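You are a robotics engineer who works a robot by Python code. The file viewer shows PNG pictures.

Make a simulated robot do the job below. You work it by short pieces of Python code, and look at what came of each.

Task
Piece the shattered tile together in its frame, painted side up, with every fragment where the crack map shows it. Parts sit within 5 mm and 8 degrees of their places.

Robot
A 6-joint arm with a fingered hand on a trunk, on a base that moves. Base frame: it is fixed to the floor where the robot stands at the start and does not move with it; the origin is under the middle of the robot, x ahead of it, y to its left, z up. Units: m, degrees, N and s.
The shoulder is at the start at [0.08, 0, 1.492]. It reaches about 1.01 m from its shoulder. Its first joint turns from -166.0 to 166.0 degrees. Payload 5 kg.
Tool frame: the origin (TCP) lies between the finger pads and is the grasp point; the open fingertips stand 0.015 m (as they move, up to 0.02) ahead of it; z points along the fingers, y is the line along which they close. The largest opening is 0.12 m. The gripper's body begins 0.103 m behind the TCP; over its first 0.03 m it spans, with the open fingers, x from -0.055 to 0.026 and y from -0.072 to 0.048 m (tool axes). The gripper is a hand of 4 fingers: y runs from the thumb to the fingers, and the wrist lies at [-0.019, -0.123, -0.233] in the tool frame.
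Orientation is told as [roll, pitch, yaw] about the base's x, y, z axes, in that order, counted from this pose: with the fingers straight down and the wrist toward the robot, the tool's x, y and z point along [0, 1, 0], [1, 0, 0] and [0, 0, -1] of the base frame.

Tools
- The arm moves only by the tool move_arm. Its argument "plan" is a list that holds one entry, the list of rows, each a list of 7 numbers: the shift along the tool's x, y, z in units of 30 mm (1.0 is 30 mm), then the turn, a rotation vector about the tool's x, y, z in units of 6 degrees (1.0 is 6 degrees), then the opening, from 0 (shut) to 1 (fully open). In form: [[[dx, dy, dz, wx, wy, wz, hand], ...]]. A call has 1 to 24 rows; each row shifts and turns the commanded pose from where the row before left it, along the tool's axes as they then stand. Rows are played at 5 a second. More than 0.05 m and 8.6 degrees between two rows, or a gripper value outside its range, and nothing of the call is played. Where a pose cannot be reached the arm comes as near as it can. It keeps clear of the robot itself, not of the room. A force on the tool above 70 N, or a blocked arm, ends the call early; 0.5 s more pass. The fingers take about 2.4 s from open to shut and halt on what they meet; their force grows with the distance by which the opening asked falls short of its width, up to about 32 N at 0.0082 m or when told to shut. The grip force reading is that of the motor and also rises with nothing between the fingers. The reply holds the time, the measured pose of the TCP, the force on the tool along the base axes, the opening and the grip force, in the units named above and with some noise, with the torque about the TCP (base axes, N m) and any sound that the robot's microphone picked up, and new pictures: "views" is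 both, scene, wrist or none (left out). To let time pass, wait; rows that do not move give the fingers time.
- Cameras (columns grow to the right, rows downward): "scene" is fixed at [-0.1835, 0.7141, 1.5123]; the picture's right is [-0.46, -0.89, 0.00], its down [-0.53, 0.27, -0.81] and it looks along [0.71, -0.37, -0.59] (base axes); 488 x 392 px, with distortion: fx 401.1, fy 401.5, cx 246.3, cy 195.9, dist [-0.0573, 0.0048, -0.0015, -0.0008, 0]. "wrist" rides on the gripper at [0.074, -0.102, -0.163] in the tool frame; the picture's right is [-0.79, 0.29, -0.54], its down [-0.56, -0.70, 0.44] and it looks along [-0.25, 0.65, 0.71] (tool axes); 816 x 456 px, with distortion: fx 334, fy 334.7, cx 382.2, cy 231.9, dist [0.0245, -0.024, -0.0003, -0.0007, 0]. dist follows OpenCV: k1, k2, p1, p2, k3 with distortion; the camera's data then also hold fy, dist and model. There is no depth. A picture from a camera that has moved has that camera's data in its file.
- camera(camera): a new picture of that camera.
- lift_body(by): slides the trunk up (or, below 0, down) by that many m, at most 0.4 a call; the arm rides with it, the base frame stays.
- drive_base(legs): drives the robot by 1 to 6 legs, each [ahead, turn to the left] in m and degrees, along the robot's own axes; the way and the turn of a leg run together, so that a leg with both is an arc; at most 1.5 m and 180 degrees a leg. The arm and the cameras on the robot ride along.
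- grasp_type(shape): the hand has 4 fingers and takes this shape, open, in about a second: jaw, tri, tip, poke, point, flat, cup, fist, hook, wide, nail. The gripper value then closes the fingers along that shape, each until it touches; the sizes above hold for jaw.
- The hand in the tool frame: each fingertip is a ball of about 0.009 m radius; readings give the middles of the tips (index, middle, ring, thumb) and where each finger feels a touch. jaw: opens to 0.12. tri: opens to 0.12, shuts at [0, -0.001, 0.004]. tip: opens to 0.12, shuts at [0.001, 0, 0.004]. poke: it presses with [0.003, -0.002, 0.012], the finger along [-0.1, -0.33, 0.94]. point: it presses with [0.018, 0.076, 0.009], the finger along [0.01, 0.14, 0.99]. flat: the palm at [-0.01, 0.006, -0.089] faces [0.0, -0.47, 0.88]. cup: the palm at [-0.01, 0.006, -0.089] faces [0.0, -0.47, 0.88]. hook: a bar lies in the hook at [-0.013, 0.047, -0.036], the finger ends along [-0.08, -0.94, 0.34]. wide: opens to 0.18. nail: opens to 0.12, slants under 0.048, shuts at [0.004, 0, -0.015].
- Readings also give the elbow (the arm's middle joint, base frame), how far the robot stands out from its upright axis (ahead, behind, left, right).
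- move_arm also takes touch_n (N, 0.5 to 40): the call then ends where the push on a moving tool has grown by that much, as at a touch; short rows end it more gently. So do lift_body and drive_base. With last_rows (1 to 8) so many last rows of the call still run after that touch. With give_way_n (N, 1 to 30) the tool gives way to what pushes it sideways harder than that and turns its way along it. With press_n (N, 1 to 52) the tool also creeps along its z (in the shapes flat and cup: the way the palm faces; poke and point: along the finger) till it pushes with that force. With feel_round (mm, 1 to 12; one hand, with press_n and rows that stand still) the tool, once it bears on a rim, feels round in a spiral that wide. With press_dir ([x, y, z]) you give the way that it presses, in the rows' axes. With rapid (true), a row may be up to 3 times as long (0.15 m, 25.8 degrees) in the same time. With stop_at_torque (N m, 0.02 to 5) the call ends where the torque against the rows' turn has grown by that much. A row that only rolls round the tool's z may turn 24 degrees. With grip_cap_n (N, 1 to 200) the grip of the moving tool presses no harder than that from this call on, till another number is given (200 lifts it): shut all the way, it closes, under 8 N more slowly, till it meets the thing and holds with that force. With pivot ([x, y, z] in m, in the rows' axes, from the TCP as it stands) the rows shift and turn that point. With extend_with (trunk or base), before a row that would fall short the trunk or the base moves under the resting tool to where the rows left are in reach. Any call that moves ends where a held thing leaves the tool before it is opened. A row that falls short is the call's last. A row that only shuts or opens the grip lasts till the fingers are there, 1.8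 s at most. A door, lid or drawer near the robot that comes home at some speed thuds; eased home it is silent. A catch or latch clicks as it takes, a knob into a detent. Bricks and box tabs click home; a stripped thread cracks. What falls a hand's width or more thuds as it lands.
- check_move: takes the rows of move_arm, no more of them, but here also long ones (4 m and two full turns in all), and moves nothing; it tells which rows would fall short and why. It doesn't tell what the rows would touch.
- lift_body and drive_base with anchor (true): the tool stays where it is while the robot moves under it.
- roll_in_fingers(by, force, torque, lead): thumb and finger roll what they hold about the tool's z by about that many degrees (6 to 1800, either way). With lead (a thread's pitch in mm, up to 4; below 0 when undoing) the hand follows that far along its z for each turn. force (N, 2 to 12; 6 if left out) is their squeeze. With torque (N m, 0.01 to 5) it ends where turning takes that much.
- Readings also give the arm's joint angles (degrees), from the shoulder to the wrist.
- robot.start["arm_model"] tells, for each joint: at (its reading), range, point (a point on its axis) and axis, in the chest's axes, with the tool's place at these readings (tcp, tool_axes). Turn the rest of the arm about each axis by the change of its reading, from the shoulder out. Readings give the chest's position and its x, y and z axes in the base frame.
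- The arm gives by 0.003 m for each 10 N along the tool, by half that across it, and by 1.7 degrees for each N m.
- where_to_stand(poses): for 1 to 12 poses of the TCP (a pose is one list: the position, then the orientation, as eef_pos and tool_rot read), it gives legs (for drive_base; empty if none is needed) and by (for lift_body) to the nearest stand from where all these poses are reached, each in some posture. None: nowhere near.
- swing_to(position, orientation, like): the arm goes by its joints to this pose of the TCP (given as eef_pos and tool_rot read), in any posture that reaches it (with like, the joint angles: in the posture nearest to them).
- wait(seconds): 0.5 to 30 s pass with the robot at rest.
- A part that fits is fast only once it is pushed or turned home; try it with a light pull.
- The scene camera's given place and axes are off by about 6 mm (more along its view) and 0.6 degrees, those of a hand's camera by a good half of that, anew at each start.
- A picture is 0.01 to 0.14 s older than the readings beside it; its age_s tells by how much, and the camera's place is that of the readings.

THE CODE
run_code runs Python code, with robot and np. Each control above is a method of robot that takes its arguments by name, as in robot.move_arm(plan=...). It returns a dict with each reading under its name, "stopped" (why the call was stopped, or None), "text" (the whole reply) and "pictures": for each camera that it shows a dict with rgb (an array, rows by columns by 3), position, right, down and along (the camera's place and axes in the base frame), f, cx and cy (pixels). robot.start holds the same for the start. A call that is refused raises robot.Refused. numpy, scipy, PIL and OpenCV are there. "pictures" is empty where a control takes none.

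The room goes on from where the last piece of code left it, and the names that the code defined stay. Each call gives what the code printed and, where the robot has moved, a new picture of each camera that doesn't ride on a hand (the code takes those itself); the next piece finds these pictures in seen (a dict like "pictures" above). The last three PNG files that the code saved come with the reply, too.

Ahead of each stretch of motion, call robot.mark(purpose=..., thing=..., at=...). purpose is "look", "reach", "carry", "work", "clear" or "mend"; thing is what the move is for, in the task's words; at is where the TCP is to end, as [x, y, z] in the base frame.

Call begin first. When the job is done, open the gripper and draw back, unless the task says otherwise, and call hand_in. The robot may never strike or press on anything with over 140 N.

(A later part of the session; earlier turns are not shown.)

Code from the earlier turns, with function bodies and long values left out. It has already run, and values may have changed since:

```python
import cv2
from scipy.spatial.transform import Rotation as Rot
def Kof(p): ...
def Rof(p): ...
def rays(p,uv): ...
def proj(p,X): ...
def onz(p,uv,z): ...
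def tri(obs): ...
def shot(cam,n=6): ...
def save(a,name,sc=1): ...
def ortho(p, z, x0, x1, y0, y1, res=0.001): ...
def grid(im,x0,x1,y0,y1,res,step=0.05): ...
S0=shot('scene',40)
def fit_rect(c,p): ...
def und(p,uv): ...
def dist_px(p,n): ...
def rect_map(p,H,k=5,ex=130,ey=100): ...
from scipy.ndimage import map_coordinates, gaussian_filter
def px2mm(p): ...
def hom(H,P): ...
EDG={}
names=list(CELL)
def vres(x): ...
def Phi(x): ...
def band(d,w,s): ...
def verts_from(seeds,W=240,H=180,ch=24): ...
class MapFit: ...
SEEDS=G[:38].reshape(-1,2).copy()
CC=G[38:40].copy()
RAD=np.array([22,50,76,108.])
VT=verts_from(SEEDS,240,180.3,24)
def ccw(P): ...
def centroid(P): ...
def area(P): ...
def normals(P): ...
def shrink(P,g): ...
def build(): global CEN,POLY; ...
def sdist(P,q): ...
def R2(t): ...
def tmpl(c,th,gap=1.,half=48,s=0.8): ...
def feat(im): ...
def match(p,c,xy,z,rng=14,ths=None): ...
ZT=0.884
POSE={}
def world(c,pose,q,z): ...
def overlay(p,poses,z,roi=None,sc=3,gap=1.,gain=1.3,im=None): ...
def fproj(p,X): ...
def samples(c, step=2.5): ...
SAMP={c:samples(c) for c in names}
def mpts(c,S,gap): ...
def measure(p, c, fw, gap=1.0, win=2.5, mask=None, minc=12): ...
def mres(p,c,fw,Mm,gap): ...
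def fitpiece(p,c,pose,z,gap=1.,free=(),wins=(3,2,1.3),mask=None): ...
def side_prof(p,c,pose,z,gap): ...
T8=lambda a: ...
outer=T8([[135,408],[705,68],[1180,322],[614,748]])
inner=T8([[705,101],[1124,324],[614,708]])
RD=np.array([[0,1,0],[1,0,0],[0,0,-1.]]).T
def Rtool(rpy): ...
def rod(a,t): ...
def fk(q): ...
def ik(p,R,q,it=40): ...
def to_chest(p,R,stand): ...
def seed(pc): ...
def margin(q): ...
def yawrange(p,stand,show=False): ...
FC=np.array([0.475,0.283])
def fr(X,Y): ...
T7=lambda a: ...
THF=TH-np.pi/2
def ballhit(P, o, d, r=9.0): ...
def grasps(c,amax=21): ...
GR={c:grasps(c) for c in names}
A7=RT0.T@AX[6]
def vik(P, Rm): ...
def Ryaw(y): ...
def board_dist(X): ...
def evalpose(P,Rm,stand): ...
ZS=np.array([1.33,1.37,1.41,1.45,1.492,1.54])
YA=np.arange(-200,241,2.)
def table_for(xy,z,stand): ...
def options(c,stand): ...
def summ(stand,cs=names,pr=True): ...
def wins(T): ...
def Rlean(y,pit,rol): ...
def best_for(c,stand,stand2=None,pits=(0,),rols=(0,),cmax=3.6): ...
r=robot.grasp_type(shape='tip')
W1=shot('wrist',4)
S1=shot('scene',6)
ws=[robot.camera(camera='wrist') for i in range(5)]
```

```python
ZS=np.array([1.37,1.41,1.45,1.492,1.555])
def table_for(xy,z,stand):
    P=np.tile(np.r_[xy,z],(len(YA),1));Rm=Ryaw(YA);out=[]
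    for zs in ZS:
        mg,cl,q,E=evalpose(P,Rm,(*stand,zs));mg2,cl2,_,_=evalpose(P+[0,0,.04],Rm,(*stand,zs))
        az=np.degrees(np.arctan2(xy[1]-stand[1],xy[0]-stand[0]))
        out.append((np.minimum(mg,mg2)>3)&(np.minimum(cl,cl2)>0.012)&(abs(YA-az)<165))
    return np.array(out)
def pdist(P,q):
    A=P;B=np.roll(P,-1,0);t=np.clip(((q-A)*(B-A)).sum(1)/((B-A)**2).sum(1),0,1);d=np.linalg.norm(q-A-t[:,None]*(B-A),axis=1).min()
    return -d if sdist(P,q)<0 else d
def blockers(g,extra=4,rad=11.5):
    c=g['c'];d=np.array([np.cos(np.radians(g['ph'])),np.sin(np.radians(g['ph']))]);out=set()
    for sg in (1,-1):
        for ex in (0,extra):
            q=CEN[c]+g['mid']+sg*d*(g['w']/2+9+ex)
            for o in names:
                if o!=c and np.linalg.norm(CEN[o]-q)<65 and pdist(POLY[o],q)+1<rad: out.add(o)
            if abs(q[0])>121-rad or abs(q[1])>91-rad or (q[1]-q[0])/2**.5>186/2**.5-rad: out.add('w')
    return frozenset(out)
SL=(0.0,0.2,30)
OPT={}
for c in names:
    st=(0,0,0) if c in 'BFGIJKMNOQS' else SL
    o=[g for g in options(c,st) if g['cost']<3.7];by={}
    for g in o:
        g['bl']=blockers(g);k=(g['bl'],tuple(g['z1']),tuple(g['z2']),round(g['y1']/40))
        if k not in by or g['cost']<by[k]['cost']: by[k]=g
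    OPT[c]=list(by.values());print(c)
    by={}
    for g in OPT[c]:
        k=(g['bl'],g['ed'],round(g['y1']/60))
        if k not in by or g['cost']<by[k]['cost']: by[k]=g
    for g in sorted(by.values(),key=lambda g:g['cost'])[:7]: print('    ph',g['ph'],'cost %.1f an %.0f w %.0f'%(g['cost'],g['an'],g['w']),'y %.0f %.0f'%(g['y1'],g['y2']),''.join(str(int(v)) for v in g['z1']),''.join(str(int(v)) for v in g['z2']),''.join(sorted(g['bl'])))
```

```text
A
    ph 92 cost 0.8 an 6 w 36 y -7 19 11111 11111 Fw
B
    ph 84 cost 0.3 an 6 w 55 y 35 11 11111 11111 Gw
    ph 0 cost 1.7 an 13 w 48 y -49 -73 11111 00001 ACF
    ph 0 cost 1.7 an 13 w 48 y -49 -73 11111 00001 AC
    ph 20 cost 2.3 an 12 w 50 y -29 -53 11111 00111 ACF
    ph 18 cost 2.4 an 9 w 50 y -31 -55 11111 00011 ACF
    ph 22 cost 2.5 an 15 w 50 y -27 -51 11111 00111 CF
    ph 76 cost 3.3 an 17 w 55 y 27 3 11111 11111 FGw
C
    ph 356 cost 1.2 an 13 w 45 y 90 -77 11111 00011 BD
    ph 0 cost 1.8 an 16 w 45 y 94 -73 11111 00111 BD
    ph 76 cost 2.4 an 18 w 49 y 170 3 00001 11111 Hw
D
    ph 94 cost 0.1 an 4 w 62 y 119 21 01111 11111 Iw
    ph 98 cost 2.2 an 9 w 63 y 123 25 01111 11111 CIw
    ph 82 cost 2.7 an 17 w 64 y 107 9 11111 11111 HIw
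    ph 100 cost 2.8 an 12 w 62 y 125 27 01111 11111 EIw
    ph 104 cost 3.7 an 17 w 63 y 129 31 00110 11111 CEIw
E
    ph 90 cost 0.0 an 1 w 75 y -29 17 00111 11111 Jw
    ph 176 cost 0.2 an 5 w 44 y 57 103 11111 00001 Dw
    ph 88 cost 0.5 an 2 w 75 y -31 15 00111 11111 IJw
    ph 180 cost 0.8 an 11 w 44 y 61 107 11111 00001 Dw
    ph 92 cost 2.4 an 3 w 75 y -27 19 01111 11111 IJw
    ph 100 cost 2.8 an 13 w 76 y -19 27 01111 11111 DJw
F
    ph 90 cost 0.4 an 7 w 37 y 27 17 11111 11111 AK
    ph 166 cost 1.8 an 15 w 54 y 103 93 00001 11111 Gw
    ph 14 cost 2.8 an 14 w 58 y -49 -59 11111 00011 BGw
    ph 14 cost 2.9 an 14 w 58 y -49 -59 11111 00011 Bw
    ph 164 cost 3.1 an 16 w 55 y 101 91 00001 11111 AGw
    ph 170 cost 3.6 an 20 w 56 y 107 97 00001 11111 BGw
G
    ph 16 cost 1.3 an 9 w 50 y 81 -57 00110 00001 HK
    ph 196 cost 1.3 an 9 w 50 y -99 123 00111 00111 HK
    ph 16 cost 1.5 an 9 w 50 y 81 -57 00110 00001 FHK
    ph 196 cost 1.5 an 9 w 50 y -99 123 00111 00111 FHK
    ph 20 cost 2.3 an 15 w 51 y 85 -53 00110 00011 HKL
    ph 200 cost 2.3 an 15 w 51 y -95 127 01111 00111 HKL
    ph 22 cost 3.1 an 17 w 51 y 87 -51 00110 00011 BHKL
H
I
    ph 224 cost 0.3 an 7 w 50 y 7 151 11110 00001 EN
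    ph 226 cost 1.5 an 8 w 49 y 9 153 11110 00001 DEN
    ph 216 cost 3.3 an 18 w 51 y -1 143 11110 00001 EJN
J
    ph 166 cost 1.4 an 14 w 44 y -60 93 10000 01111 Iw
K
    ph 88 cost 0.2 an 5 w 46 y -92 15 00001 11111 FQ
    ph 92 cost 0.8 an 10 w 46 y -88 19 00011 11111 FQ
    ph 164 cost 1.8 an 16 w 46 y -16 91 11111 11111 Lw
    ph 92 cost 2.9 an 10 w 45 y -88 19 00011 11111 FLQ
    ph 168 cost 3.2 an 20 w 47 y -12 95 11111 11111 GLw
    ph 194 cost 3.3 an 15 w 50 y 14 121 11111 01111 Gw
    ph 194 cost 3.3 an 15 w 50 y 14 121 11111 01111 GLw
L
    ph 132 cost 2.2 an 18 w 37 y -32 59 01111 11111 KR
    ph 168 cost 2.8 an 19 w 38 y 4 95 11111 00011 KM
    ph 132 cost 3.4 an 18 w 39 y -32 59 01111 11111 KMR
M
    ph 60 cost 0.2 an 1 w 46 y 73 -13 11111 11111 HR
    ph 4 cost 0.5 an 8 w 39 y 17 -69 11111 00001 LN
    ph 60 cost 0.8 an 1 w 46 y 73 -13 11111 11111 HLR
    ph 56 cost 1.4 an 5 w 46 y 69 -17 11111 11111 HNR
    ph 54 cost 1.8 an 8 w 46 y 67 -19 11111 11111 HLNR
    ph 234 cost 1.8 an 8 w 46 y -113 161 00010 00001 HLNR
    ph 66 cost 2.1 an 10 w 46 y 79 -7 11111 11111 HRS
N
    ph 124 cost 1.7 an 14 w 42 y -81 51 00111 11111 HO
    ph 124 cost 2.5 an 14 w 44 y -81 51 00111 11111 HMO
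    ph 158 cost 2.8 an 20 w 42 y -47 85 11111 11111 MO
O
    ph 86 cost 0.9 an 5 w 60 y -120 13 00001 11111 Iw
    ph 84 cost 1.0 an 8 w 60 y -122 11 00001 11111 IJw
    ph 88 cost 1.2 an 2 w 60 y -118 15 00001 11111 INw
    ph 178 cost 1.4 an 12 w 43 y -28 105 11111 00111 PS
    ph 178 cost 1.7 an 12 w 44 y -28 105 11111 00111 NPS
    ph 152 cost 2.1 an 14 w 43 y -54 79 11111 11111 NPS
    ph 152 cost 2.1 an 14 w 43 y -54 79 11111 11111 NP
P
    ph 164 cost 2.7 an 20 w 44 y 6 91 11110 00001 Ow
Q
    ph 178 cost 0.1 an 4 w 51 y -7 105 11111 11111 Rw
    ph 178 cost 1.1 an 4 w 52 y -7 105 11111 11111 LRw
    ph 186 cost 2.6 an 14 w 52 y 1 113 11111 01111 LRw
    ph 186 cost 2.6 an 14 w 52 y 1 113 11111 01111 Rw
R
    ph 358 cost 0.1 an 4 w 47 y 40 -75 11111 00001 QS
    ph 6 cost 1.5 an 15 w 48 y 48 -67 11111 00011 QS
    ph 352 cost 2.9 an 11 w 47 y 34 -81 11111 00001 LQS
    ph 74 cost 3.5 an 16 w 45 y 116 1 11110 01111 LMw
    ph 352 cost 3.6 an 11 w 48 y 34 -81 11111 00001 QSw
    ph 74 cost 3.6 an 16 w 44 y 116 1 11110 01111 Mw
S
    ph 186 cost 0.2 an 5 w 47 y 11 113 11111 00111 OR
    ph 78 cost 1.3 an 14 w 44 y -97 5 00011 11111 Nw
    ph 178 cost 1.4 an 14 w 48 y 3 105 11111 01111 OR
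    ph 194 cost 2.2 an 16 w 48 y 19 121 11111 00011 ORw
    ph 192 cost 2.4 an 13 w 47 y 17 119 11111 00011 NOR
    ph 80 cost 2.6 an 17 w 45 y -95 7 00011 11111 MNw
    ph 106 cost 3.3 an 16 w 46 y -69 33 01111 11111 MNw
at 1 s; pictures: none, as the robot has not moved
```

```python
# nominal camera mount, from the start readings
ws=robot.start['pictures']['wrist']
LOG=[];ST={}
def upd(r):
    if 'eef_pos' in r:
        ST.update(p=np.array(r['eef_pos']),R=Rtool(r['tool_rot']),r=r)
    return r
upd(r)
CMD=dict(p=np.array([0.6194,-0.2013,1.1594]),R=Rtool([0,0,0]),yaw=0.,g=1.0)
def brief(r):
    print('t',r['t'],'pos',r['eef_pos'],'rot',r['tool_rot'],'F',r['contact_force'],'gap',r['finger_gap'],'ff',r['finger_force'],'tips',r['fingertips'][0],r['fingertips'][3],'chest z',r['chest position'][2],'STOP' if r['stopped'] else '',r['stopped'] or '')
    extra=[l for l in r['text'].split('\n') if l.split(':')[0] not in('t','eef_pos','tool_rot','contact_force','moment','finger_gap','finger_force','shape','fingertips','joint angles','elbow','trunk travel left (down, up)','robot x, y, heading','stands out','chest position','chest axes')]
    if extra: print('   ',extra)
def rows_for(seq):
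    # seq: list of (p, yaw, grip) absolute commanded poses
    p,R=CMD['p'],CMD['R'];rows=[]
    for P,y,g in seq:
        Rn=Ryaw(y)[0];rows.append([*(R.T@(np.array(P)-p)/0.03),*(np.degrees(Rot.from_matrix(R.T@Rn).as_rotvec())/6),float(np.clip(g,0,1))]);p,R=np.array(P),Rn
    return [[float(v) for v in r] for r in rows]
def play(seq,show=True,**kw):
    for i in range(0,len(seq),24):
        s=seq[i:i+24];r=upd(robot.move_arm(plan=[rows_for(s)],**kw))
        CMD.update(p=np.array(s[-1][0],float),R=Ryaw(s[-1][1])[0],yaw=s[-1][1],g=s[-1][2]);LOG.append((dict(CMD),r))
        if r['stopped']:
            CMD.update(p=ST['p'].copy());break
    if show: brief(r)
    return r
def sstep(x): x=np.clip(x,0,1);return x*x*(3-2*x)
def path(P,yaw,g=None,arc=0.,up=0.,down=0.,vmax=.046,wmax=8.3,gfrom=0.,gto=0.7,nmax=24):
    # flowing path: leaves straight up by `up`, arrives straight down by `down`
    p0,y0,g0=CMD['p'],CMD['yaw'],CMD['g'];g=g0 if g is None else g;P=np.array(P,float)
    t=np.linspace(0,1,801);a=0.10 if up else 0;b=0.90 if down else 1
    h=np.clip((t-a)/(b-a),0,1);e=0.12
    v=np.minimum(np.minimum(h/e,(1-h)/e),1);h=np.cumsum(v);h=(h-h[0])/(h[-1]-h[0])
    X=p0+(P-p0)*h[:,None];X[:,2]+=arc*np.sin(np.pi*h)+(up*np.sin(np.pi/2*np.clip(t/.2,0,1))*(1-h)+down*np.sin(np.pi/2*np.clip((1-t)/.2,0,1))*h)
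    Y=y0+(yaw-y0)*h
    ds=np.maximum(np.linalg.norm(np.diff(X,axis=0),axis=1)/vmax,abs(np.diff(Y))/wmax)
    ds=np.maximum(ds,abs(np.diff(X[:,2]))/0.03);s=np.r_[0,np.cumsum(ds)]
    n=max(int(np.ceil(s[-1]+1.0)),2);w=np.ones(n);w[0]=w[-1]=0.5
    ss=np.cumsum(w)/w.sum()*s[-1];tt=np.interp(ss,s,t);tt[-1]=1
    return [(np.array([np.interp(u,t,X[:,k]) for k in range(3)]),float(np.interp(u,t,Y)),g0+(g-g0)*float(np.clip(((i+1)/n-gfrom)/(gto-gfrom),0,1))) for i,u in enumerate(tt)]
def stand_now():
    r=ST['r'];c=r['chest position'];ax=r['chest axes'][0];return (c[0],c[1],np.degrees(np.arctan2(ax[1],ax[0])),c[2])
def vet(seq,pr=True):
    P=np.array([s[0] for s in seq]);mg,cl,q,E=evalpose(P,Ryaw(np.array([s[1] for s in seq])),stand_now())
    t=robot.check_move(plan=[rows_for(seq[:24])])['text']
    if pr: print('rows',len(seq),'joint margin %.1f board clearance %.3f'%(mg.min(),cl.min()),'|',t[:300])
    return mg.min(),cl.min(),t
def gpose(g,pose):
    return pose[:2]+R2(pose[2])@g['mid']/1000
def pickg(c,ph):
    g=min([g for g in GR[c] if g['ph']==ph%180],key=lambda g:g['cost']);return dict(g,ph=ph)
def near(a,ref): return (a-ref+180)%360-180+ref
g=pickg('M',60);y=near(np.degrees(POSE['M'][2])+g['ph'],0)
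seq=path(np.r_[gpose(g,POSE['M']),0.93],y,(g['w']+20)/120,down=0.02)
for s in seq: print(s[0].round(3),round(s[1],1),round(s[2],2))
vet(seq)
```

```text
[ 0.622 -0.19   1.148] 3.9 0.94
[ 0.626 -0.169  1.126] 11.7 0.88
[ 0.631 -0.147  1.103] 19.4 0.82
[ 0.635 -0.125  1.081] 27.2 0.76
[ 0.64  -0.104  1.059] 35.0 0.71
[ 0.644 -0.082  1.036] 42.7 0.65
[ 0.649 -0.06   1.014] 50.5 0.59
[ 0.653 -0.039  0.992] 58.3 0.55
[ 0.658 -0.017  0.969] 66.0 0.55
[0.662 0.002 0.944] 72.7 0.55
[0.662 0.002 0.93 ] 72.7 0.55
rows 11 joint margin 9.4 board clearance 0.108 | every row is in reach
fingertips at the last pose, as now bent (base frame): [[0.681, 0.063, 0.924], [0.672, -0.006, 0.979], [0.691, -0.016, 0.992], [0.641, -0.065, 0.927]]
at 1 s; pictures: scene
```

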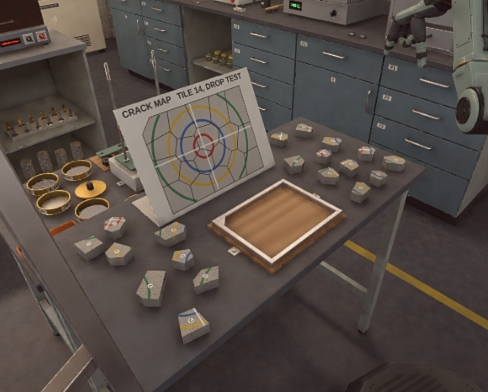

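```python
VIEWS=[]
def view(tag,n=4):
    p=shot('wrist',n);p['R']=Rof(p);p['tag']=tag;p['tcp']=ST['p'].copy();p['tips']=np.array(ST['r']['fingertips']);p['rot']=ST['r']['tool_rot'];VIEWS.append(p);return p
W1['R']=Rof(W1);W1['tag']='start';W1['tcp']=ST['p'].copy();W1['tips']=np.array(ST['r']['fingertips']);W1['rot']=ST['r']['tool_rot'];VIEWS.append(W1)
play(seq[:5]);Wa=view('mid');print(CMD['p'],CMD['yaw'])
play(seq[5:]);Wb=view('hoverM');print(CMD['p'],CMD['yaw'])
save(overlay(Wa,POSE,0.878,sc=1.7),'a.png');save(overlay(Wb,POSE,0.878,sc=1.7),'b.png')
```

```text
t 2.5 pos [0.6394, -0.1026, 1.0578] rot [0.2, 0.2, 34.8] F [-0.4, -0.3, 0.4] gap 0.084 ff 0.0 tips [-0.0002, 0.0473, 0.0054] [0.0016, -0.0512, 0.004] chest z 1.4923  
    ["joints allow a turn about the tool's z of: [120.0, -40.0]"]
[ 0.63972923 -0.10368964  1.05872443] 34.954733313946214
t 4.2 pos [0.661, 0.0024, 0.929] rot [0.1, 0.2, 72.8] F [0.4, -0.6, -0.2] gap 0.0647 ff 0.1 tips [-0.0006, 0.042, 0.0049] [0.0007, -0.0435, 0.0026] chest z 1.4923  
    ["joints allow a turn about the tool's z of: [210.0, -50.0]"]
[0.66168375 0.00172451 0.93      ] 72.70404137905996
at 4 s; pictures: scene, a.png, b.png
```

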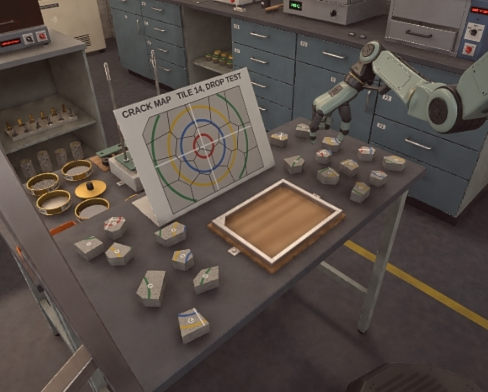

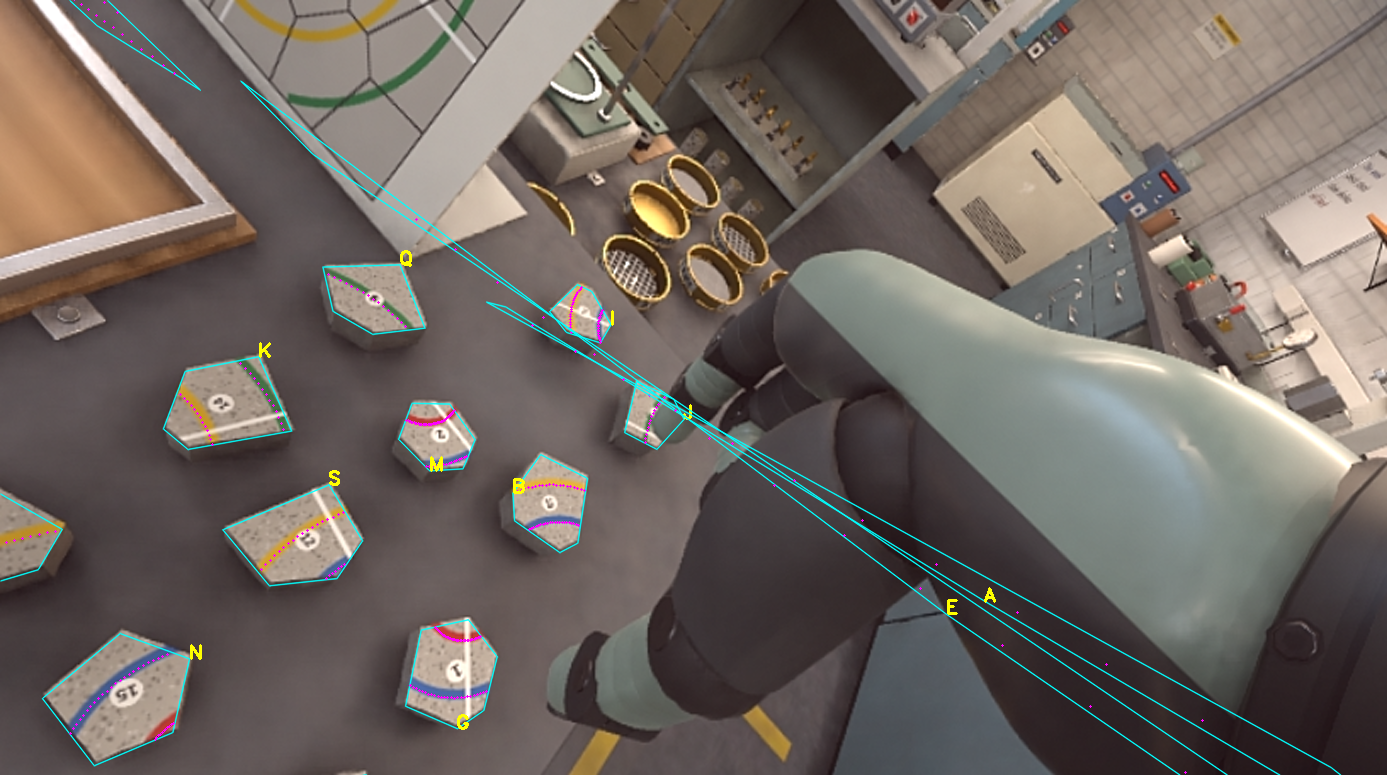

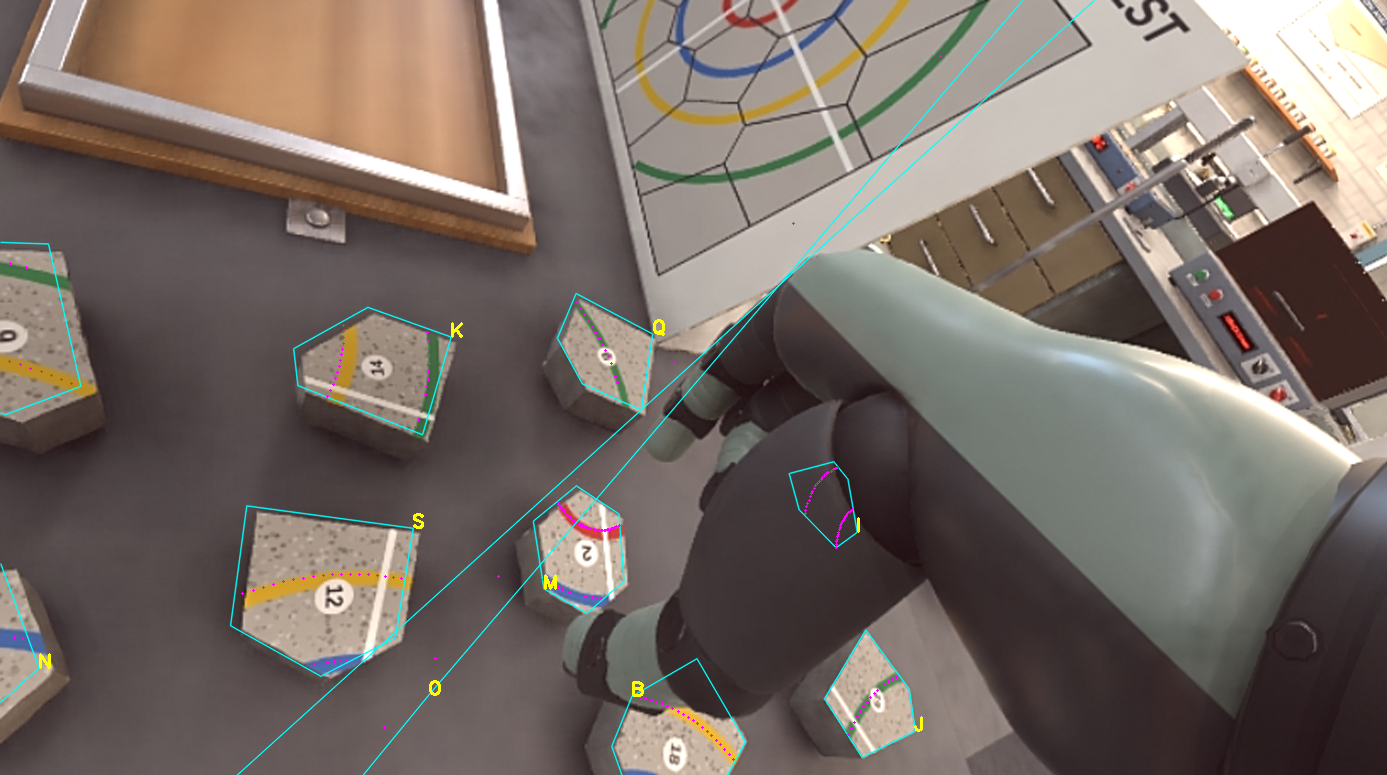

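```python
def toolR(p):  # tool orientation from the camera data of the picture
    return p['R']@CAMR.T
CAMR=Rtool([-0.06,0,0]).T@W1['R']
Rs=[Rtool(v['rot']).T@v['R'] for v in VIEWS];CAMR=Rot.from_matrix(Rs).mean().as_matrix()
CAMP=np.mean([toolR(v).T@(v['position']-v['tcp']) for v in VIEWS],0);print(CAMP,[ (toolR(v).T@(v['position']-v['tcp'])).round(4) for v in VIEWS])
def tcpof(p): return p['position']-toolR(p)@CAMP
XW=np.zeros(6);XS=np.zeros(6)
def cal(p,x=None,dv=None):
    q=dict(p);R=p['R'] if 'R' in p else Rof(p)
    if p['rgb'].shape[1]>600:
        x=XW if x is None else x;q['position']=p['position']+R@CAMR.T@x[:3]/1000
    else:
        x=XS if x is None else x;q['position']=p['position']+x[:3]/1000
    R=R@rod3(np.radians(x[3:]))
    if dv is not None: q['position']=q['position']+dv[:3]/1000;R=rod3(np.radians(dv[3:]))@R
    q['R']=R;q['right'],q['down'],q['along']=R.T;return q
def rod3(v):
    t=np.linalg.norm(v);return np.eye(3) if t<1e-12 else rod(v/t,t)
def handmask(p,grow=0):
    m=np.zeros(p['rgb'].shape[:2],np.uint8)
    if m.shape[1]<600: return m==0
    cv2.fillPoly(m,[np.int32([(452,170),(470,148),(510,143),(600,185),(700,208),(816,262),(816,456),(600,456),(540,345),(480,400),(440,425),(398,345),(410,260),(425,232),(455,200)])],1)
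    c=cal(p);Rt=toolR(p);t0=tcpof(p);a=np.radians(np.arange(0,360,20));u=np.c_[np.cos(a),np.sin(a)]
    for k,base in ((0,[(452,175),(425,195),(470,225)]),(3,[(398,340),(440,425),(420,300),(380,362),(400,420)])):
        X=t0+Rt@p['tips'][k];X2=t0+Rt@(p['tips'][k]+[0,0,-.02]);pts=[np.array(base,float)]
        for XX,rr in ((X,.0098),(X2,.0115)): pts.append(fproj(c,XX)+u*334*rr/np.linalg.norm(XX-c['position'])*1.08)
        cv2.fillConvexPoly(m,cv2.convexHull(np.int32(np.vstack(pts))),1)
    m=cv2.dilate(m,np.ones((7+grow,7+grow),np.uint8));return m==0
def visible(p,X):
    Xc=(np.atleast_2d(X)-p['position'])@p['R'];uv=fproj(p,X);h,w=p['rgb'].shape[:2]
    return (Xc[:,2]>0.03)&(np.hypot(Xc[:,0],Xc[:,1])<1.6*Xc[:,2])&(uv[:,0]>0)&(uv[:,0]<w)&(uv[:,1]>0)&(uv[:,1]<h)
def ov(p,poses,z,**k):
    c=cal(p);return overlay(c,{n:po for n,po in poses.items() if visible(c,np.r_[po[:2],z[n] if isinstance(z,dict) else z])[0]},z,**k)
S0['R']=Rof(S0);S0['tag']='scene'
OBS=[]
def observe(p,c,key,pose,z,wins=(4,2.5,1.5,1.2),gap=0.8,minn=14,maxmad=0.45):
    q=cal(p)
    if not visible(q,world(c,pose,POLY[c],z)).sum()>=2: return None
    f=fitpiece(q,c,pose,z,gap=gap,wins=wins,mask=handmask(p))
    if f is None or f['n']<minn or f['mad']>maxmad: return None
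    return dict(p=p,c=c,key=key,M=f['M'],f=f)
for p in [S0]+VIEWS:
    for c in names:
        o=observe(p,c,c,POSE[c] if p is not S0 else fitpiece(S0,c,POSE[c],ZT,wins=(6,4))['pose'],ZT if p is S0 else 0.877,wins=(4,3,2.5) if p is S0 else (4,2.5,1.5,1.2))
        if o: OBS.append(o);print(p['tag'],c,o['f']['n'],round(o['f']['mad'],2),end=' | ')
im=ov(Wb,{},0.877,sc=1.7);m=cv2.resize(handmask(Wb).astype(np.uint8),im.shape[1::-1]);im[m==0]//=2
for o in OBS:
    if o['p'] is Wb:
        for u in o['M'][:,1:3]: cv2.circle(im,tuple(np.round((u+.5)*1.7-.5).astype(int)),1,(0,255,0),-1)
save(im,'a.png');save(Wb['rgb'][0:160,0:330]*1.2,'b.png',4.5)
```

```text
[ 0.07318937 -0.10240108 -0.16347809] [array([ 0.074 , -0.1019, -0.1636]), array([ 0.0725, -0.102 , -0.1642]), array([ 0.0731, -0.1033, -0.1627])]
scene A 57 0.11 | scene B 80 0.13 | scene C 79 0.11 | scene D 63 0.09 | scene E 93 0.08 | scene F 62 0.15 | scene G 52 0.15 | scene H 53 0.09 | scene I 40 0.16 | scene J 73 0.24 | scene K 55 0.2 | scene L 45 0.18 | scene M 31 0.12 | scene N 42 0.13 | scene O 51 0.21 | scene P 53 0.07 | scene Q 75 0.09 | scene R 54 0.1 | scene S 60 0.11 | start B 83 0.13 | start G 56 0.15 | start I 61 0.15 | start J 74 0.13 | start M 41 0.1 | start N 21 0.21 | start O 42 0.22 | start Q 48 0.13 | start S 62 0.35 | mid B 83 0.12 | mid F 19 0.29 | mid G 56 0.21 | mid I 61 0.11 | mid J 38 0.13 | mid K 58 0.22 | mid M 41 0.11 | mid N 42 0.22 | mid Q 75 0.14 | mid S 62 0.4 | hoverM B 19 0.17 | hoverM F 33 0.39 | hoverM J 60 0.2 | hoverM M 33 0.25 | hoverM Q 74 0.37 |
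at 4 s; pictures: a.png, b.png
```

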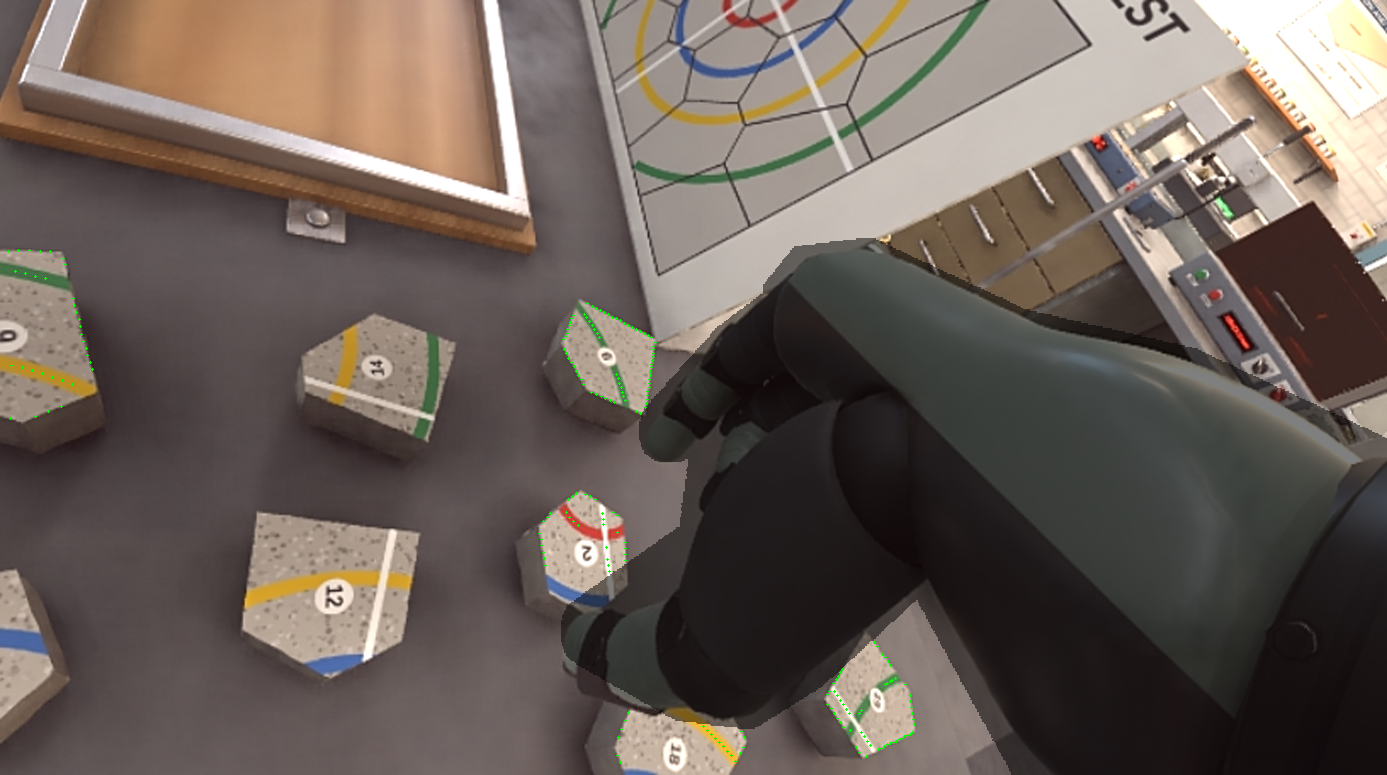

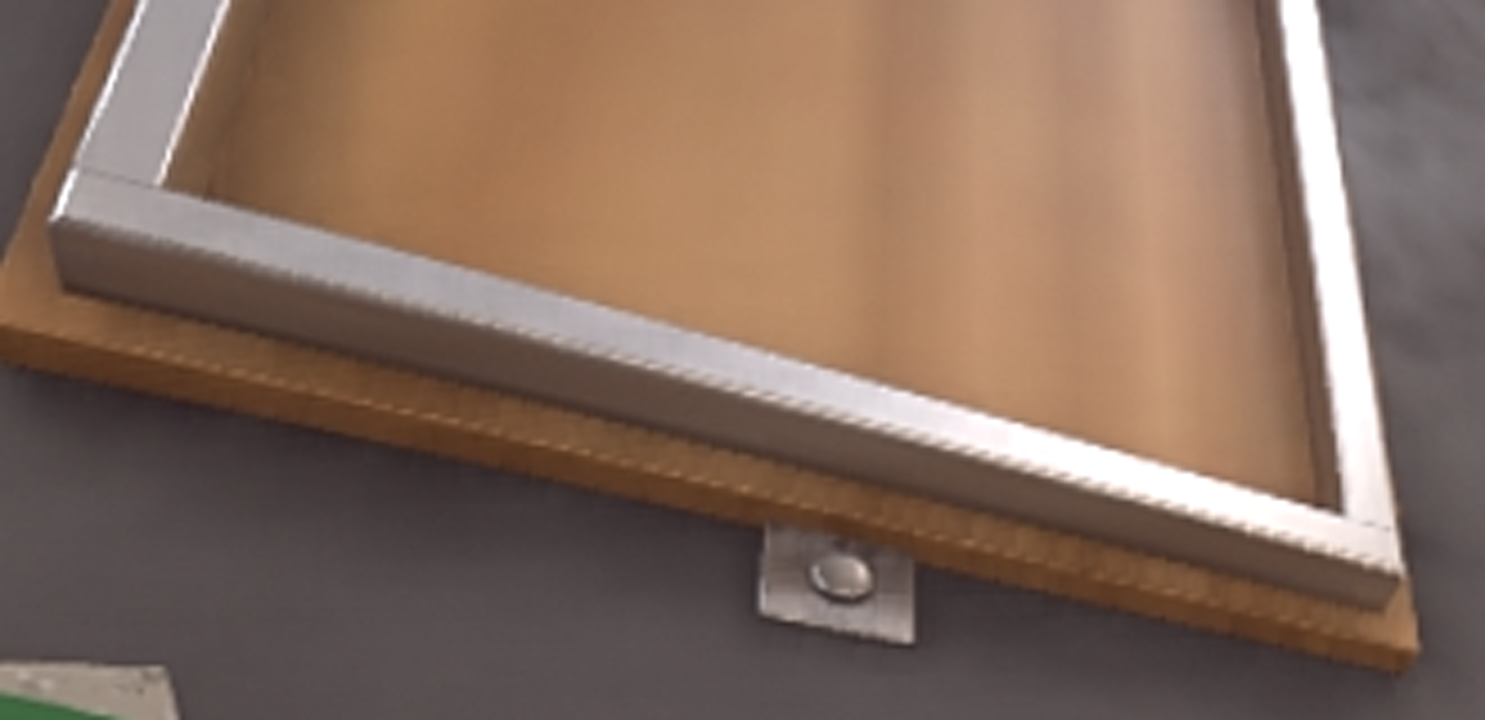

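```python
r=upd(robot.wait(seconds=0.5));brief(r)
p=robot.camera(camera='wrist')['pictures']['wrist'];p['R']=Rof(p)
print(Wb['position'],p['position'],Wb['along'],p['along'],Wb['right'],p['right'])
print(Rtool(r['tool_rot']).T@(p['position']-ST['p']))
print(Rot.from_matrix(toolR(p)@RD.T).as_euler('xyz',degrees=True))
print(np.abs(p['rgb']-Wb['rgb']).mean(), r['joint angles'])
pp,RR,_,_=fk(np.array(r['joint angles']));print(pp+r['chest position'])
```

```text
t 4.8 pos [0.6611, 0.0023, 0.9291] rot [0.1, 0.2, 72.7] F [-0.7, -0.9, -0.6] gap 0.0647 ff 0.1 tips [-0.0006, 0.042, 0.0049] [0.0007, -0.0435, 0.0026] chest z 1.4923  
    ['mean force: [0.06, -0.16, 0.13]']
[ 0.5609 -0.0742  1.0921] [ 0.5608 -0.0741  1.0921] [ 0.4332  0.5479 -0.7157] [ 0.4343  0.5473 -0.7155] [0.8399 0.0427 0.5411] [0.8398 0.0415 0.5414]
[ 0.07332682 -0.10333878 -0.16251254]
[4.40585671e-02 1.65429177e-01 7.26598586e+01]
4.7062416 [12.1, 29.6, 0.0, 67.9, 36.8, -92.9, -81.3]
[0.66183551 0.00099055 0.93050143]
at 5 s; pictures: scene
```

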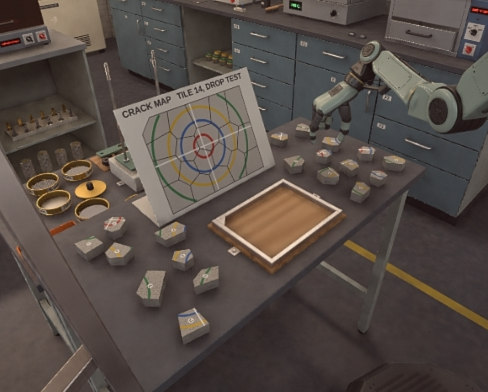

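```python
from scipy.sparse import lil_matrix
def handmask(p,grow=0):
    m=np.zeros(p['rgb'].shape[:2],np.uint8)
    if m.shape[1]<600: return m==0
    cv2.fillPoly(m,[np.int32([(452,170),(470,148),(510,143),(600,185),(700,208),(816,262),(816,456),(600,456),(540,345),(480,400),(440,425),(398,345),(410,260),(425,232),(455,200)])],1)
    c=cal(p);Rt=toolR(p);t0=tcpof(p);a=np.radians(np.arange(0,360,20));u=np.c_[np.cos(a),np.sin(a)]
    for k,base in ((0,[(452,175),(425,195),(460,215)]),(3,[(400,350),(440,425),(385,362),(400,420)])):
        X=t0+Rt@p['tips'][k];X2=t0+Rt@(p['tips'][k]+[0,0,-.02]);pts=[np.array(base,float)]
        for XX,rr in ((X,.0098),(X2,.0105)): pts.append(fproj(c,XX)+u*334*rr/np.linalg.norm(XX-c['position'])*1.05)
        cv2.fillConvexPoly(m,cv2.convexHull(np.int32(np.vstack(pts))),1)
    m=cv2.dilate(m,np.ones((7+grow,7+grow),np.uint8));return m==0
# which neighbour / wall each polygon edge belongs to
def edge_ids(c):
    P=POLY[c];out=[]
    inv=lambda q:min(VT,key=lambda v:np.linalg.norm(VT[v]-q))
    for i in range(len(P)):
        cs=EDG[tuple(sorted((inv(P[i]),inv(P[(i+1)%len(P)]))))]
        out.append(names.index([o for o in cs if o!=c][0]) if len(cs)==2 else -1)
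    return out
EID={c:edge_ids(c) for c in names};WN={c:np.round(normals(POLY[c]),3) for c in names}
PAR=dict(XW=np.zeros(6),XS=np.zeros(6),ZT=np.array([877.]),gap=np.array([.8,.7]),sc=np.array([0.]),seeds=SEEDS.ravel().copy(),CC=CC.copy(),dims=np.array([120,90.15,24.]),
 fr=np.array([FC[0]*1000,FC[1]*1000,np.degrees(THF),875.]),fd=np.array([121.,91.,12.,12.]),ZF=np.array([886.]))
PRI=dict(XW=(np.zeros(6),np.array([3.5]*3+[.35]*3)),XS=(np.zeros(6),np.array([8]*3+[.6]*3)),sc=(np.zeros(1),np.array([1.])),seeds=(SEEDS.ravel().copy(),np.full(38,.4)),CC=(CC.copy(),np.full(2,.2)),dims=(np.array([120,90.1,24.]),np.array([.1,.3,.5])),fd=(np.array([121.,91.,12.,12.]),np.array([2,2,1,1.])),ZF=(np.array([886.]),np.array([5.])),fr=(PAR['fr'].copy(),np.array([20,20,3,10.])))
def addpose(key,pose): PAR['P'+key]=np.r_[pose[:2]*1000,np.degrees(pose[2])]
def getpose(key): x=PAR['P'+key];return np.r_[x[:2]/1000,np.radians(x[2])]
for c in names: addpose(c,POSE[c])
def vkey(p):
    if p['rgb'].shape[1]<600: return None
    k='V%d'%[id(v) for v in VIEWS].index(id(p))
    if k not in PAR: PAR[k]=np.zeros(6);PRI[k]=(np.zeros(6),np.array([.7]*3+[.12]*3))
    return k
def camof(p,P=None):
    P=P or PAR;k=vkey(p);return cal(p,P['XW'],P[k]) if k else cal(p,P['XS'])
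def cell_lines(c,P):
    Sd=P['seeds'].reshape(-1,2);i=names.index(c);N=[];D=[]
    for e,wn in zip(EID[c],WN[c]):
        if e>=0: n=Sd[e]-Sd[i];n=n/np.linalg.norm(n);d=n@(Sd[e]+Sd[i])/2
        else:
            n=wn/np.linalg.norm(wn);d=P['dims'][0] if abs(n[0])>.9 else P['dims'][1] if abs(n[1])>.9 else (P['dims'][0]+P['dims'][1]-P['dims'][2])/2**.5
        N.append(n);D.append(d)
    return np.array(N),np.array(D)
def prep(o):
    o['n']=np.c_[und(o['p'],o['M'][:,1:3]),np.ones(len(o['M']))];o['w']=o['M'][:,5]*o['M'][:,6]
    if o['c']!='frame': o['S']=SAMP[o['c']][o['M'][:,0].astype(int)].copy()
    return o
def ores(o,P):
    cm=camof(o['p'],P);d=o['n']@cm['R'].T;wr=o['p']['rgb'].shape[1]>600;S=o['S']
    if o['c']=='frame':
        x=P['fr'];X=(cm['position']+d*((x[3]/1000-cm['position'][2])/d[:,2])[:,None])[:,:2]*1000
        q=(X-x[:2])@R2(np.radians(x[2]));a,b,w1,w2=P['fd'];isx=abs(S[:,2])>.9
        return ((q*S[:,2:4]).sum(1)-np.where(isx,a,b)-S[:,4]*np.where(isx,w1,w2))*o['w']*0.5
    x=P['P'+o['key']];z=P[o.get('zk','ZT')][0]/1000;X=(cm['position']+d*((z-cm['position'][2])/d[:,2])[:,None])[:,:2]*1000
    q=(X-x[:2])@R2(np.radians(x[2]))/(1+P['sc'][0]/100)+CEN[o['c']];N,D=cell_lines(o['c'],P);k=S[:,4].astype(int);e=S[:,5].astype(int)
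    r=np.where(k==0,(q*N[e]).sum(1)-D[e]+P['gap'][0 if wr else 1],np.where(k==5,((q-P['CC'])*S[:,2:4]).sum(1),np.linalg.norm(q-P['CC'],axis=1)-RAD[np.clip(k-1,0,3)]))
    return r*o['w']
def odeps(o):
    k=vkey(o['p']);d=['XW',k] if k else ['XS']
    return d+(['fr','fd'] if o['c']=='frame' else ['P'+o['key'],o.get('zk','ZT'),'gap','sc','seeds','CC','dims'])
def bundle(obs,free=None,iters=6,sig=0.25,pr=True):
    keys=[]
    for o in obs:
        for k in odeps(o):
            if k not in keys and (free is None or free(k)): keys.append(k)
    off={};n=0
    for k in keys: off[k]=n;n+=len(PAR[k])
    for it in range(iters):
        Hh=np.eye(n)*1e-6;b=np.zeros(n);allr=[]
        for o in obs:
            r0=ores(o,PAR);allr.append(r0);w=1/(1+(r0/(2*sig if it>1 else 6*sig))**2)/sig**2*min(1,25/len(r0))*o.get('wt',1);cols=[];J=[]
            for k in odeps(o):
                if k not in off: continue
                js=range(len(PAR[k])) if k!='seeds' else [2*i+j for i in [names.index(o['c'])]+[e for e in EID[o['c']] if e>=0] for j in (0,1)]
                for j in js:
                    PAR[k][j]+=1e-3;J.append((ores(o,PAR)-r0)/1e-3);PAR[k][j]-=1e-3;cols.append(off[k]+j)
            if not cols: continue
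            J=np.array(J);Hh[np.ix_(cols,cols)]+=(J*w)@J.T;b[cols]+=(J*w)@r0
        for k in keys:
            if k in PRI:
                s=slice(off[k],off[k]+len(PAR[k]));m,sd=PRI[k];Hh[s,s]+=np.diag(1/sd**2);b[s]+=(PAR[k]-m)/sd**2
        dx=-np.linalg.solve(Hh,b)
        for k in keys: PAR[k]+=dx[off[k]:off[k]+len(PAR[k])]
    sd=np.sqrt(np.diag(np.linalg.inv(Hh)));SD={k:sd[off[k]:off[k]+len(PAR[k])] for k in keys}
    if pr:
        print('mad',round(1.48*np.median(abs(np.concatenate(allr))),3))
        for k in keys:
            if k[0]!='P' and k!='seeds' and (k[0]!='V' or pr==2 or int(k[1:])>=len(VIEWS)-3): print(' ',k,PAR[k].round(2),'+-',SD[k].round(2))
    sync();return SD
def sync():
    global XW,XS,ZT,VT,CC,POLY
    XW=PAR['XW'].copy();XS=PAR['XS'].copy();ZT=PAR['ZT'][0]/1000;CC=PAR['CC'].copy()
    for c in names:
        N,D=cell_lines(c,PAR);POLY[c]=np.array([np.linalg.solve(np.array([N[i-1],N[i]]),[D[i-1],D[i]]) for i in range(len(N))])
        SAMP[c]=samples(c);POSE[c]=getpose(c)
def world(c,pose,q,z): 
    w=(np.atleast_2d(q)-CEN[c])@R2(pose[2]).T/1000*(1+PAR['sc'][0]/100)+pose[:2];return np.c_[w,np.full(len(w),z)]
OBS=[prep(o) for o in OBS]
bundle(OBS)
def observe(p,c,key,pose,z,wins=(2.5,1.5,1.2),minn=14,maxmad=0.6,zk='ZT',mask=None):
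    q=camof(p);wr=p['rgb'].shape[1]>600
    if not visible(q,world(c,pose,POLY[c],z)).sum()>=2: return None
    f=fitpiece(q,c,pose,z,gap=PAR['gap'][0 if wr else 1],wins=wins if wr else (3,2.5),mask=handmask(p) if mask is None else mask)
    if f is None or f['n']<minn or f['mad']>maxmad: return None
    return prep(dict(p=p,c=c,key=key,M=f['M'],f=f,zk=zk))
OBS=[o for o in (observe(p,c,c,POSE[c],ZT) for p in [S0]+VIEWS for c in names) if o]
bundle(OBS)
print([(o['p']['tag'],o['c'],len(o['n']),round(1.48*np.median(abs(ores(o,PAR))),2)) for o in OBS if o['p'] is not S0])
print((PAR['seeds']-SEEDS.ravel()).round(1))
```

```text
mad 0.119
  XS [-1.22 -2.45 -0.84 -0.3  -0.48  0.33] +- [4.26 4.27 3.61 0.06 0.2  0.15]
  ZT [873.6] +- [3.52]
  gap [0.72 0.52] +- [0.04 0.07]
  sc [0.11] +- [0.39]
  CC [-8.01  4.05] +- [0.06 0.06]
  dims [120.12  90.02  23.88] +- [0.06 0.07 0.35]
  XW [ 0.88  3.57 -0.09 -0.19  0.02  0.05] +- [0.97 1.   3.22 0.16 0.14 0.19]
  V0 [ 0.39 -0.44  0.23 -0.01  0.1  -0.07] +- [0.63 0.63 0.57 0.09 0.09 0.07]
  V1 [-0.73  0.5  -0.59 -0.1  -0.04 -0.01] +- [0.47 0.48 0.43 0.08 0.08 0.07]
  V2 [ 0.35 -0.04  0.36  0.13  0.08  0.06] +- [0.64 0.64 0.59 0.08 0.09 0.07]
mad 0.123
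  XS [-1.27 -2.21 -1.05 -0.3  -0.48  0.31] +- [4.26 4.25 3.6  0.05 0.2  0.15]
  ZT [873.52] +- [3.52]
  gap [0.71 0.51] +- [0.04 0.06]
  sc [0.08] +- [0.39]
  CC [-7.99  4.03] +- [0.06 0.06]
  dims [120.13  89.99  23.9 ] +- [0.06 0.07 0.35]
  XW [ 0.97  3.71 -0.13 -0.21  0.01  0.04] +- [0.96 0.99 3.22 0.16 0.14 0.19]
  V0 [ 0.37 -0.43  0.21 -0.02  0.09 -0.06] +- [0.63 0.63 0.57 0.08 0.09 0.07]
  V1 [-0.67  0.49 -0.53 -0.1  -0.03 -0.  ] +- [0.46 0.47 0.43 0.08 0.07 0.07]
  V2 [ 0.32 -0.04  0.33  0.13  0.08  0.05] +- [0.64 0.64 0.59 0.08 0.08 0.07]
[('start', 'B', 84, np.float64(0.13)), ('start', 'G', 56, np.float64(0.14)), ('start', 'I', 60, np.float64(0.16)), ('start', 'J', 75, np.float64(0.14)), ('start', 'M', 42, np.float64(0.08)), ('start', 'N', 21, np.float64(0.13)), ('start', 'O', 43, np.float64(0.12)), ('start', 'Q', 48, np.float64(0.16)), ('start', 'S', 61, np.float64(0.13)), ('mid', 'B', 84, np.float64(0.1)), ('mid', 'F', 20, np.float64(0.27)), ('mid', 'G', 56, np.float64(0.18)), ('mid', 'I', 60, np.float64(0.1)), ('mid', 'J', 39, np.float64(0.14)), ('mid', 'K', 56, np.float64(0.13)), ('mid', 'M', 42, np.float64(0.08)), ('mid', 'N', 42, np.float64(0.16)), ('mid', 'Q', 75, np.float64(0.16)), ('mid', 'S', 61, np.float64(0.14)), ('hoverM', 'B', 18, np.float64(0.09)), ('hoverM', 'F', 34, np.float64(0.24)), ('hoverM', 'J', 62, np.float64(0.15)), ('hoverM', 'K', 56, np.float64(0.14)), ('hoverM', 'M', 42, np.float64(0.15)), ('hoverM', 'Q', 75, np.float64(0.15)), ('hoverM', 'S', 61, np.float64(0.26))]
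[ 0.1  0.2 -0.3 -0.1  0.3  0.2  0.1  0.1  0.  -0.2  0.3 -0.1 -0.  -0.2
 -0.  -0.3 -0.1 -0.1  0.  -0.  -0.1  0.1  0.1  0.1 -0.1  0.1 -0.  -0.
 -0.3 -0.4 -0.   0.1 -0.3 -0.1  0.1 -0.1 -0.2 -0.3]
at 5 s; pictures: none, as the robot has not moved
```

```python
def tipview(p,roi=(310,215,430,425),sc=5):
    c=camof(p);im=overlay(c,{},ZT,roi,sc,gain=1.6);Rt=toolR(p);t0=tcpof(p)
    for k in (0,3):
        X=t0+Rt@p['tips'][k];v=X-c['position'];v/=np.linalg.norm(v);e1=np.cross(v,[0,0,1]);e1/=np.linalg.norm(e1);e2=np.cross(v,e1);a=np.radians(np.arange(0,360,6))
        uv=(fproj(c,X+0.009*(np.outer(np.cos(a),e1)+np.outer(np.sin(a),e2)))-roi[:2]+.5)*sc-.5
        for u in uv: cv2.circle(im,tuple(np.round(u).astype(int)),1,(0,255,255),-1)
    return im
save(np.hstack([tipview(Wa),tipview(Wb)]),'a.png')
def fworld(q,x=None,dz=0):
    x=PAR['fr'] if x is None else x;w=(np.atleast_2d(q)@R2(np.radians(x[2])).T+x[:2])/1000;return np.c_[w,np.full(len(w),(x[3]+dz)/1000)]
def fsamples():
    a,b,w1,w2=PAR['fd'];out=[]
    for o in (0,1):
        for sg in (1,-1):
            for t in np.arange(-b+6,b-5,4):
                if not(o==0 and sg<0 and t>58): out.append([sg*(a+o*w1),t,sg,0,o,0])
            for t in np.arange(-a+6,a-5,4):
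                if not(o==0 and sg>0 and t<-88): out.append([t,sg*(b+o*w2),0,sg,o,0])
    return np.array(out,float)
def fobserve(p,win=2.,mask=None,occ=None,minc=14):
    c=camof(p);S=fsamples();X=fworld(S[:,:2]);vis=visible(c,X);mask=handmask(p) if mask is None else mask
    t=np.c_[-S[:,3],S[:,2]];u0=fproj(c,X);ut=fproj(c,fworld(S[:,:2]+t*.5))-u0;un=fproj(c,fworld(S[:,:2]+S[:,2:4]*.5))-u0
    ut/=np.linalg.norm(ut,axis=1,keepdims=True);nn=np.c_[ut[:,1],-ut[:,0]];nn*=np.sign((nn*un).sum(1))[:,None];ppm=(nn*un).sum(1)*2
    ss=np.arange(-14,14.01,.25);rows=[];h,w=mask.shape
    for i in np.where(vis)[0]:
        if not(4<u0[i,0]<w-5 and 4<u0[i,1]<h-5) or not mask[int(u0[i,1]),int(u0[i,0])]: continue
        pts=u0[i]+ss[None,:,None]*nn[i]+np.array([-2,-1,0,1.,2])[:,None,None]*ut[i]*0.8
        pr=cv2.remap(p['rgb'],pts[...,0].astype(np.float32),pts[...,1].astype(np.float32),cv2.INTER_CUBIC,borderMode=cv2.BORDER_REPLICATE).mean(0)
        sc=gaussian_filter(pr[:,2],2.,order=1)*8.8*(-1 if S[i,4] else 1);W_=abs(ss)<=max(win*ppm[i],1.2)
        j=np.argmax(np.where(W_,sc,-1e9))
        if sc[j]<minc or not(W_[j-1] and W_[j+1]): continue
        d=0.5*(sc[j-1]-sc[j+1])/(sc[j-1]-2*sc[j]+sc[j+1]-1e-9);rows.append([i,*(u0[i]+(ss[j]+d*.25)*nn[i]),*nn[i],min(sc[j]/30,1),ppm[i]])
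    if len(rows)<8: return None
    Mm=np.array(rows);return prep(dict(p=p,c='frame',key='frame',M=Mm,S=S[Mm[:,0].astype(int)],wt=2))
def fdraw(im,p,roi=(0,0),sc=1.7):
    c=camof(p);S=fsamples();X=fworld(S[:,:2]);X=X[visible(c,X)]
    if len(X):
        for u in (fproj(c,X)-roi[:2]+.5)*sc-.5: cv2.circle(im,tuple(np.round(u).astype(int)),1,(255,0,0),-1)
    return im
cs=camof(S0);cb=camof(Wb)
c_in=[tri([(cs,inner[0]),(cb,(np.array([1343,516])+.5)/4.5-.5)]),tri([(cs,inner[1]),(cb,(np.array([160,183])+.5)/4.5-.5)])];print(c_in)
zf=np.mean([c[0][2] for c in c_in]);O_=onz(cs,outer,zf);print(O_.round(4),np.linalg.norm(O_-np.roll(O_,1,0),axis=1))
e=O_[1]-O_[0]+O_[2]-O_[3];PAR['fr'][:]=[*(O_.mean(0)[:2]*1000),np.degrees(np.arctan2(e[1],e[0])),zf*1000];print(PAR['fr'])
for wn in (4,2,1.5):
    FO=[o for o in (fobserve(p,wn) for p in [S0]+VIEWS) if o];bundle(OBS+FO,pr=wn==1.5,iters=4)
OBS+=FO
print([(o['p']['tag'],len(o['n']),round(2*1.48*np.median(abs(ores(o,PAR))),2)) for o in FO])
save(fdraw(overlay(Wb,{},ZT,(0,0,330,160),4.5,gain=1.1),Wb,(0,0),4.5),'b.png')
```

```text
[(array([0.59649072, 0.19802939, 0.86663098]), [np.float64(0.043096089322441265), np.float64(0.12689656579420938)]), (array([0.42281657, 0.14598445, 0.86827596]), [np.float64(0.49125083418734433), np.float64(2.2675723944515602)])]
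[[0.536  0.4426 0.8675]
 [0.613  0.1878 0.8675]
 [0.417  0.1294 0.8675]
 [0.3409 0.3841 0.8675]] [0.20363055 0.26617877 0.20451308 0.26583247]
[476.71903665 285.9882905  -73.28184636 867.45347101]
mad 0.107
  XS [-1.   -3.09 -0.94 -0.29 -0.49  0.31] +- [4.16 4.12 3.42 0.05 0.2  0.15]
  ZT [874.48] +- [3.3]
  gap [0.71 0.51] +- [0.04 0.06]
  sc [-0.01] +- [0.37]
  CC [-8.    4.03] +- [0.06 0.06]
  dims [120.13  89.99  23.89] +- [0.06 0.07 0.35]
  XW [ 1.17  3.7  -0.86 -0.22  0.02  0.03] +- [0.94 0.98 3.06 0.16 0.14 0.19]
  V0 [ 0.34 -0.45  0.18 -0.02  0.09 -0.06] +- [0.63 0.63 0.56 0.08 0.09 0.07]
  V1 [-0.64  0.55 -0.49 -0.12 -0.02  0.  ] +- [0.46 0.47 0.43 0.07 0.07 0.07]
  V2 [ 0.3  -0.08  0.35  0.15  0.08  0.04] +- [0.64 0.63 0.57 0.08 0.08 0.07]
  fr [475.5  286.52 -73.49 868.96] +- [1.77 1.58 0.26 3.31]
  fd [121.11  91.24  11.38  10.78] +- [0.53 0.35 0.17 0.14]
[('scene', 389, np.float64(0.11)), ('mid', 127, np.float64(0.2)), ('hoverM', 186, np.float64(0.26))]
at 5 s; pictures: a.png, b.png
```

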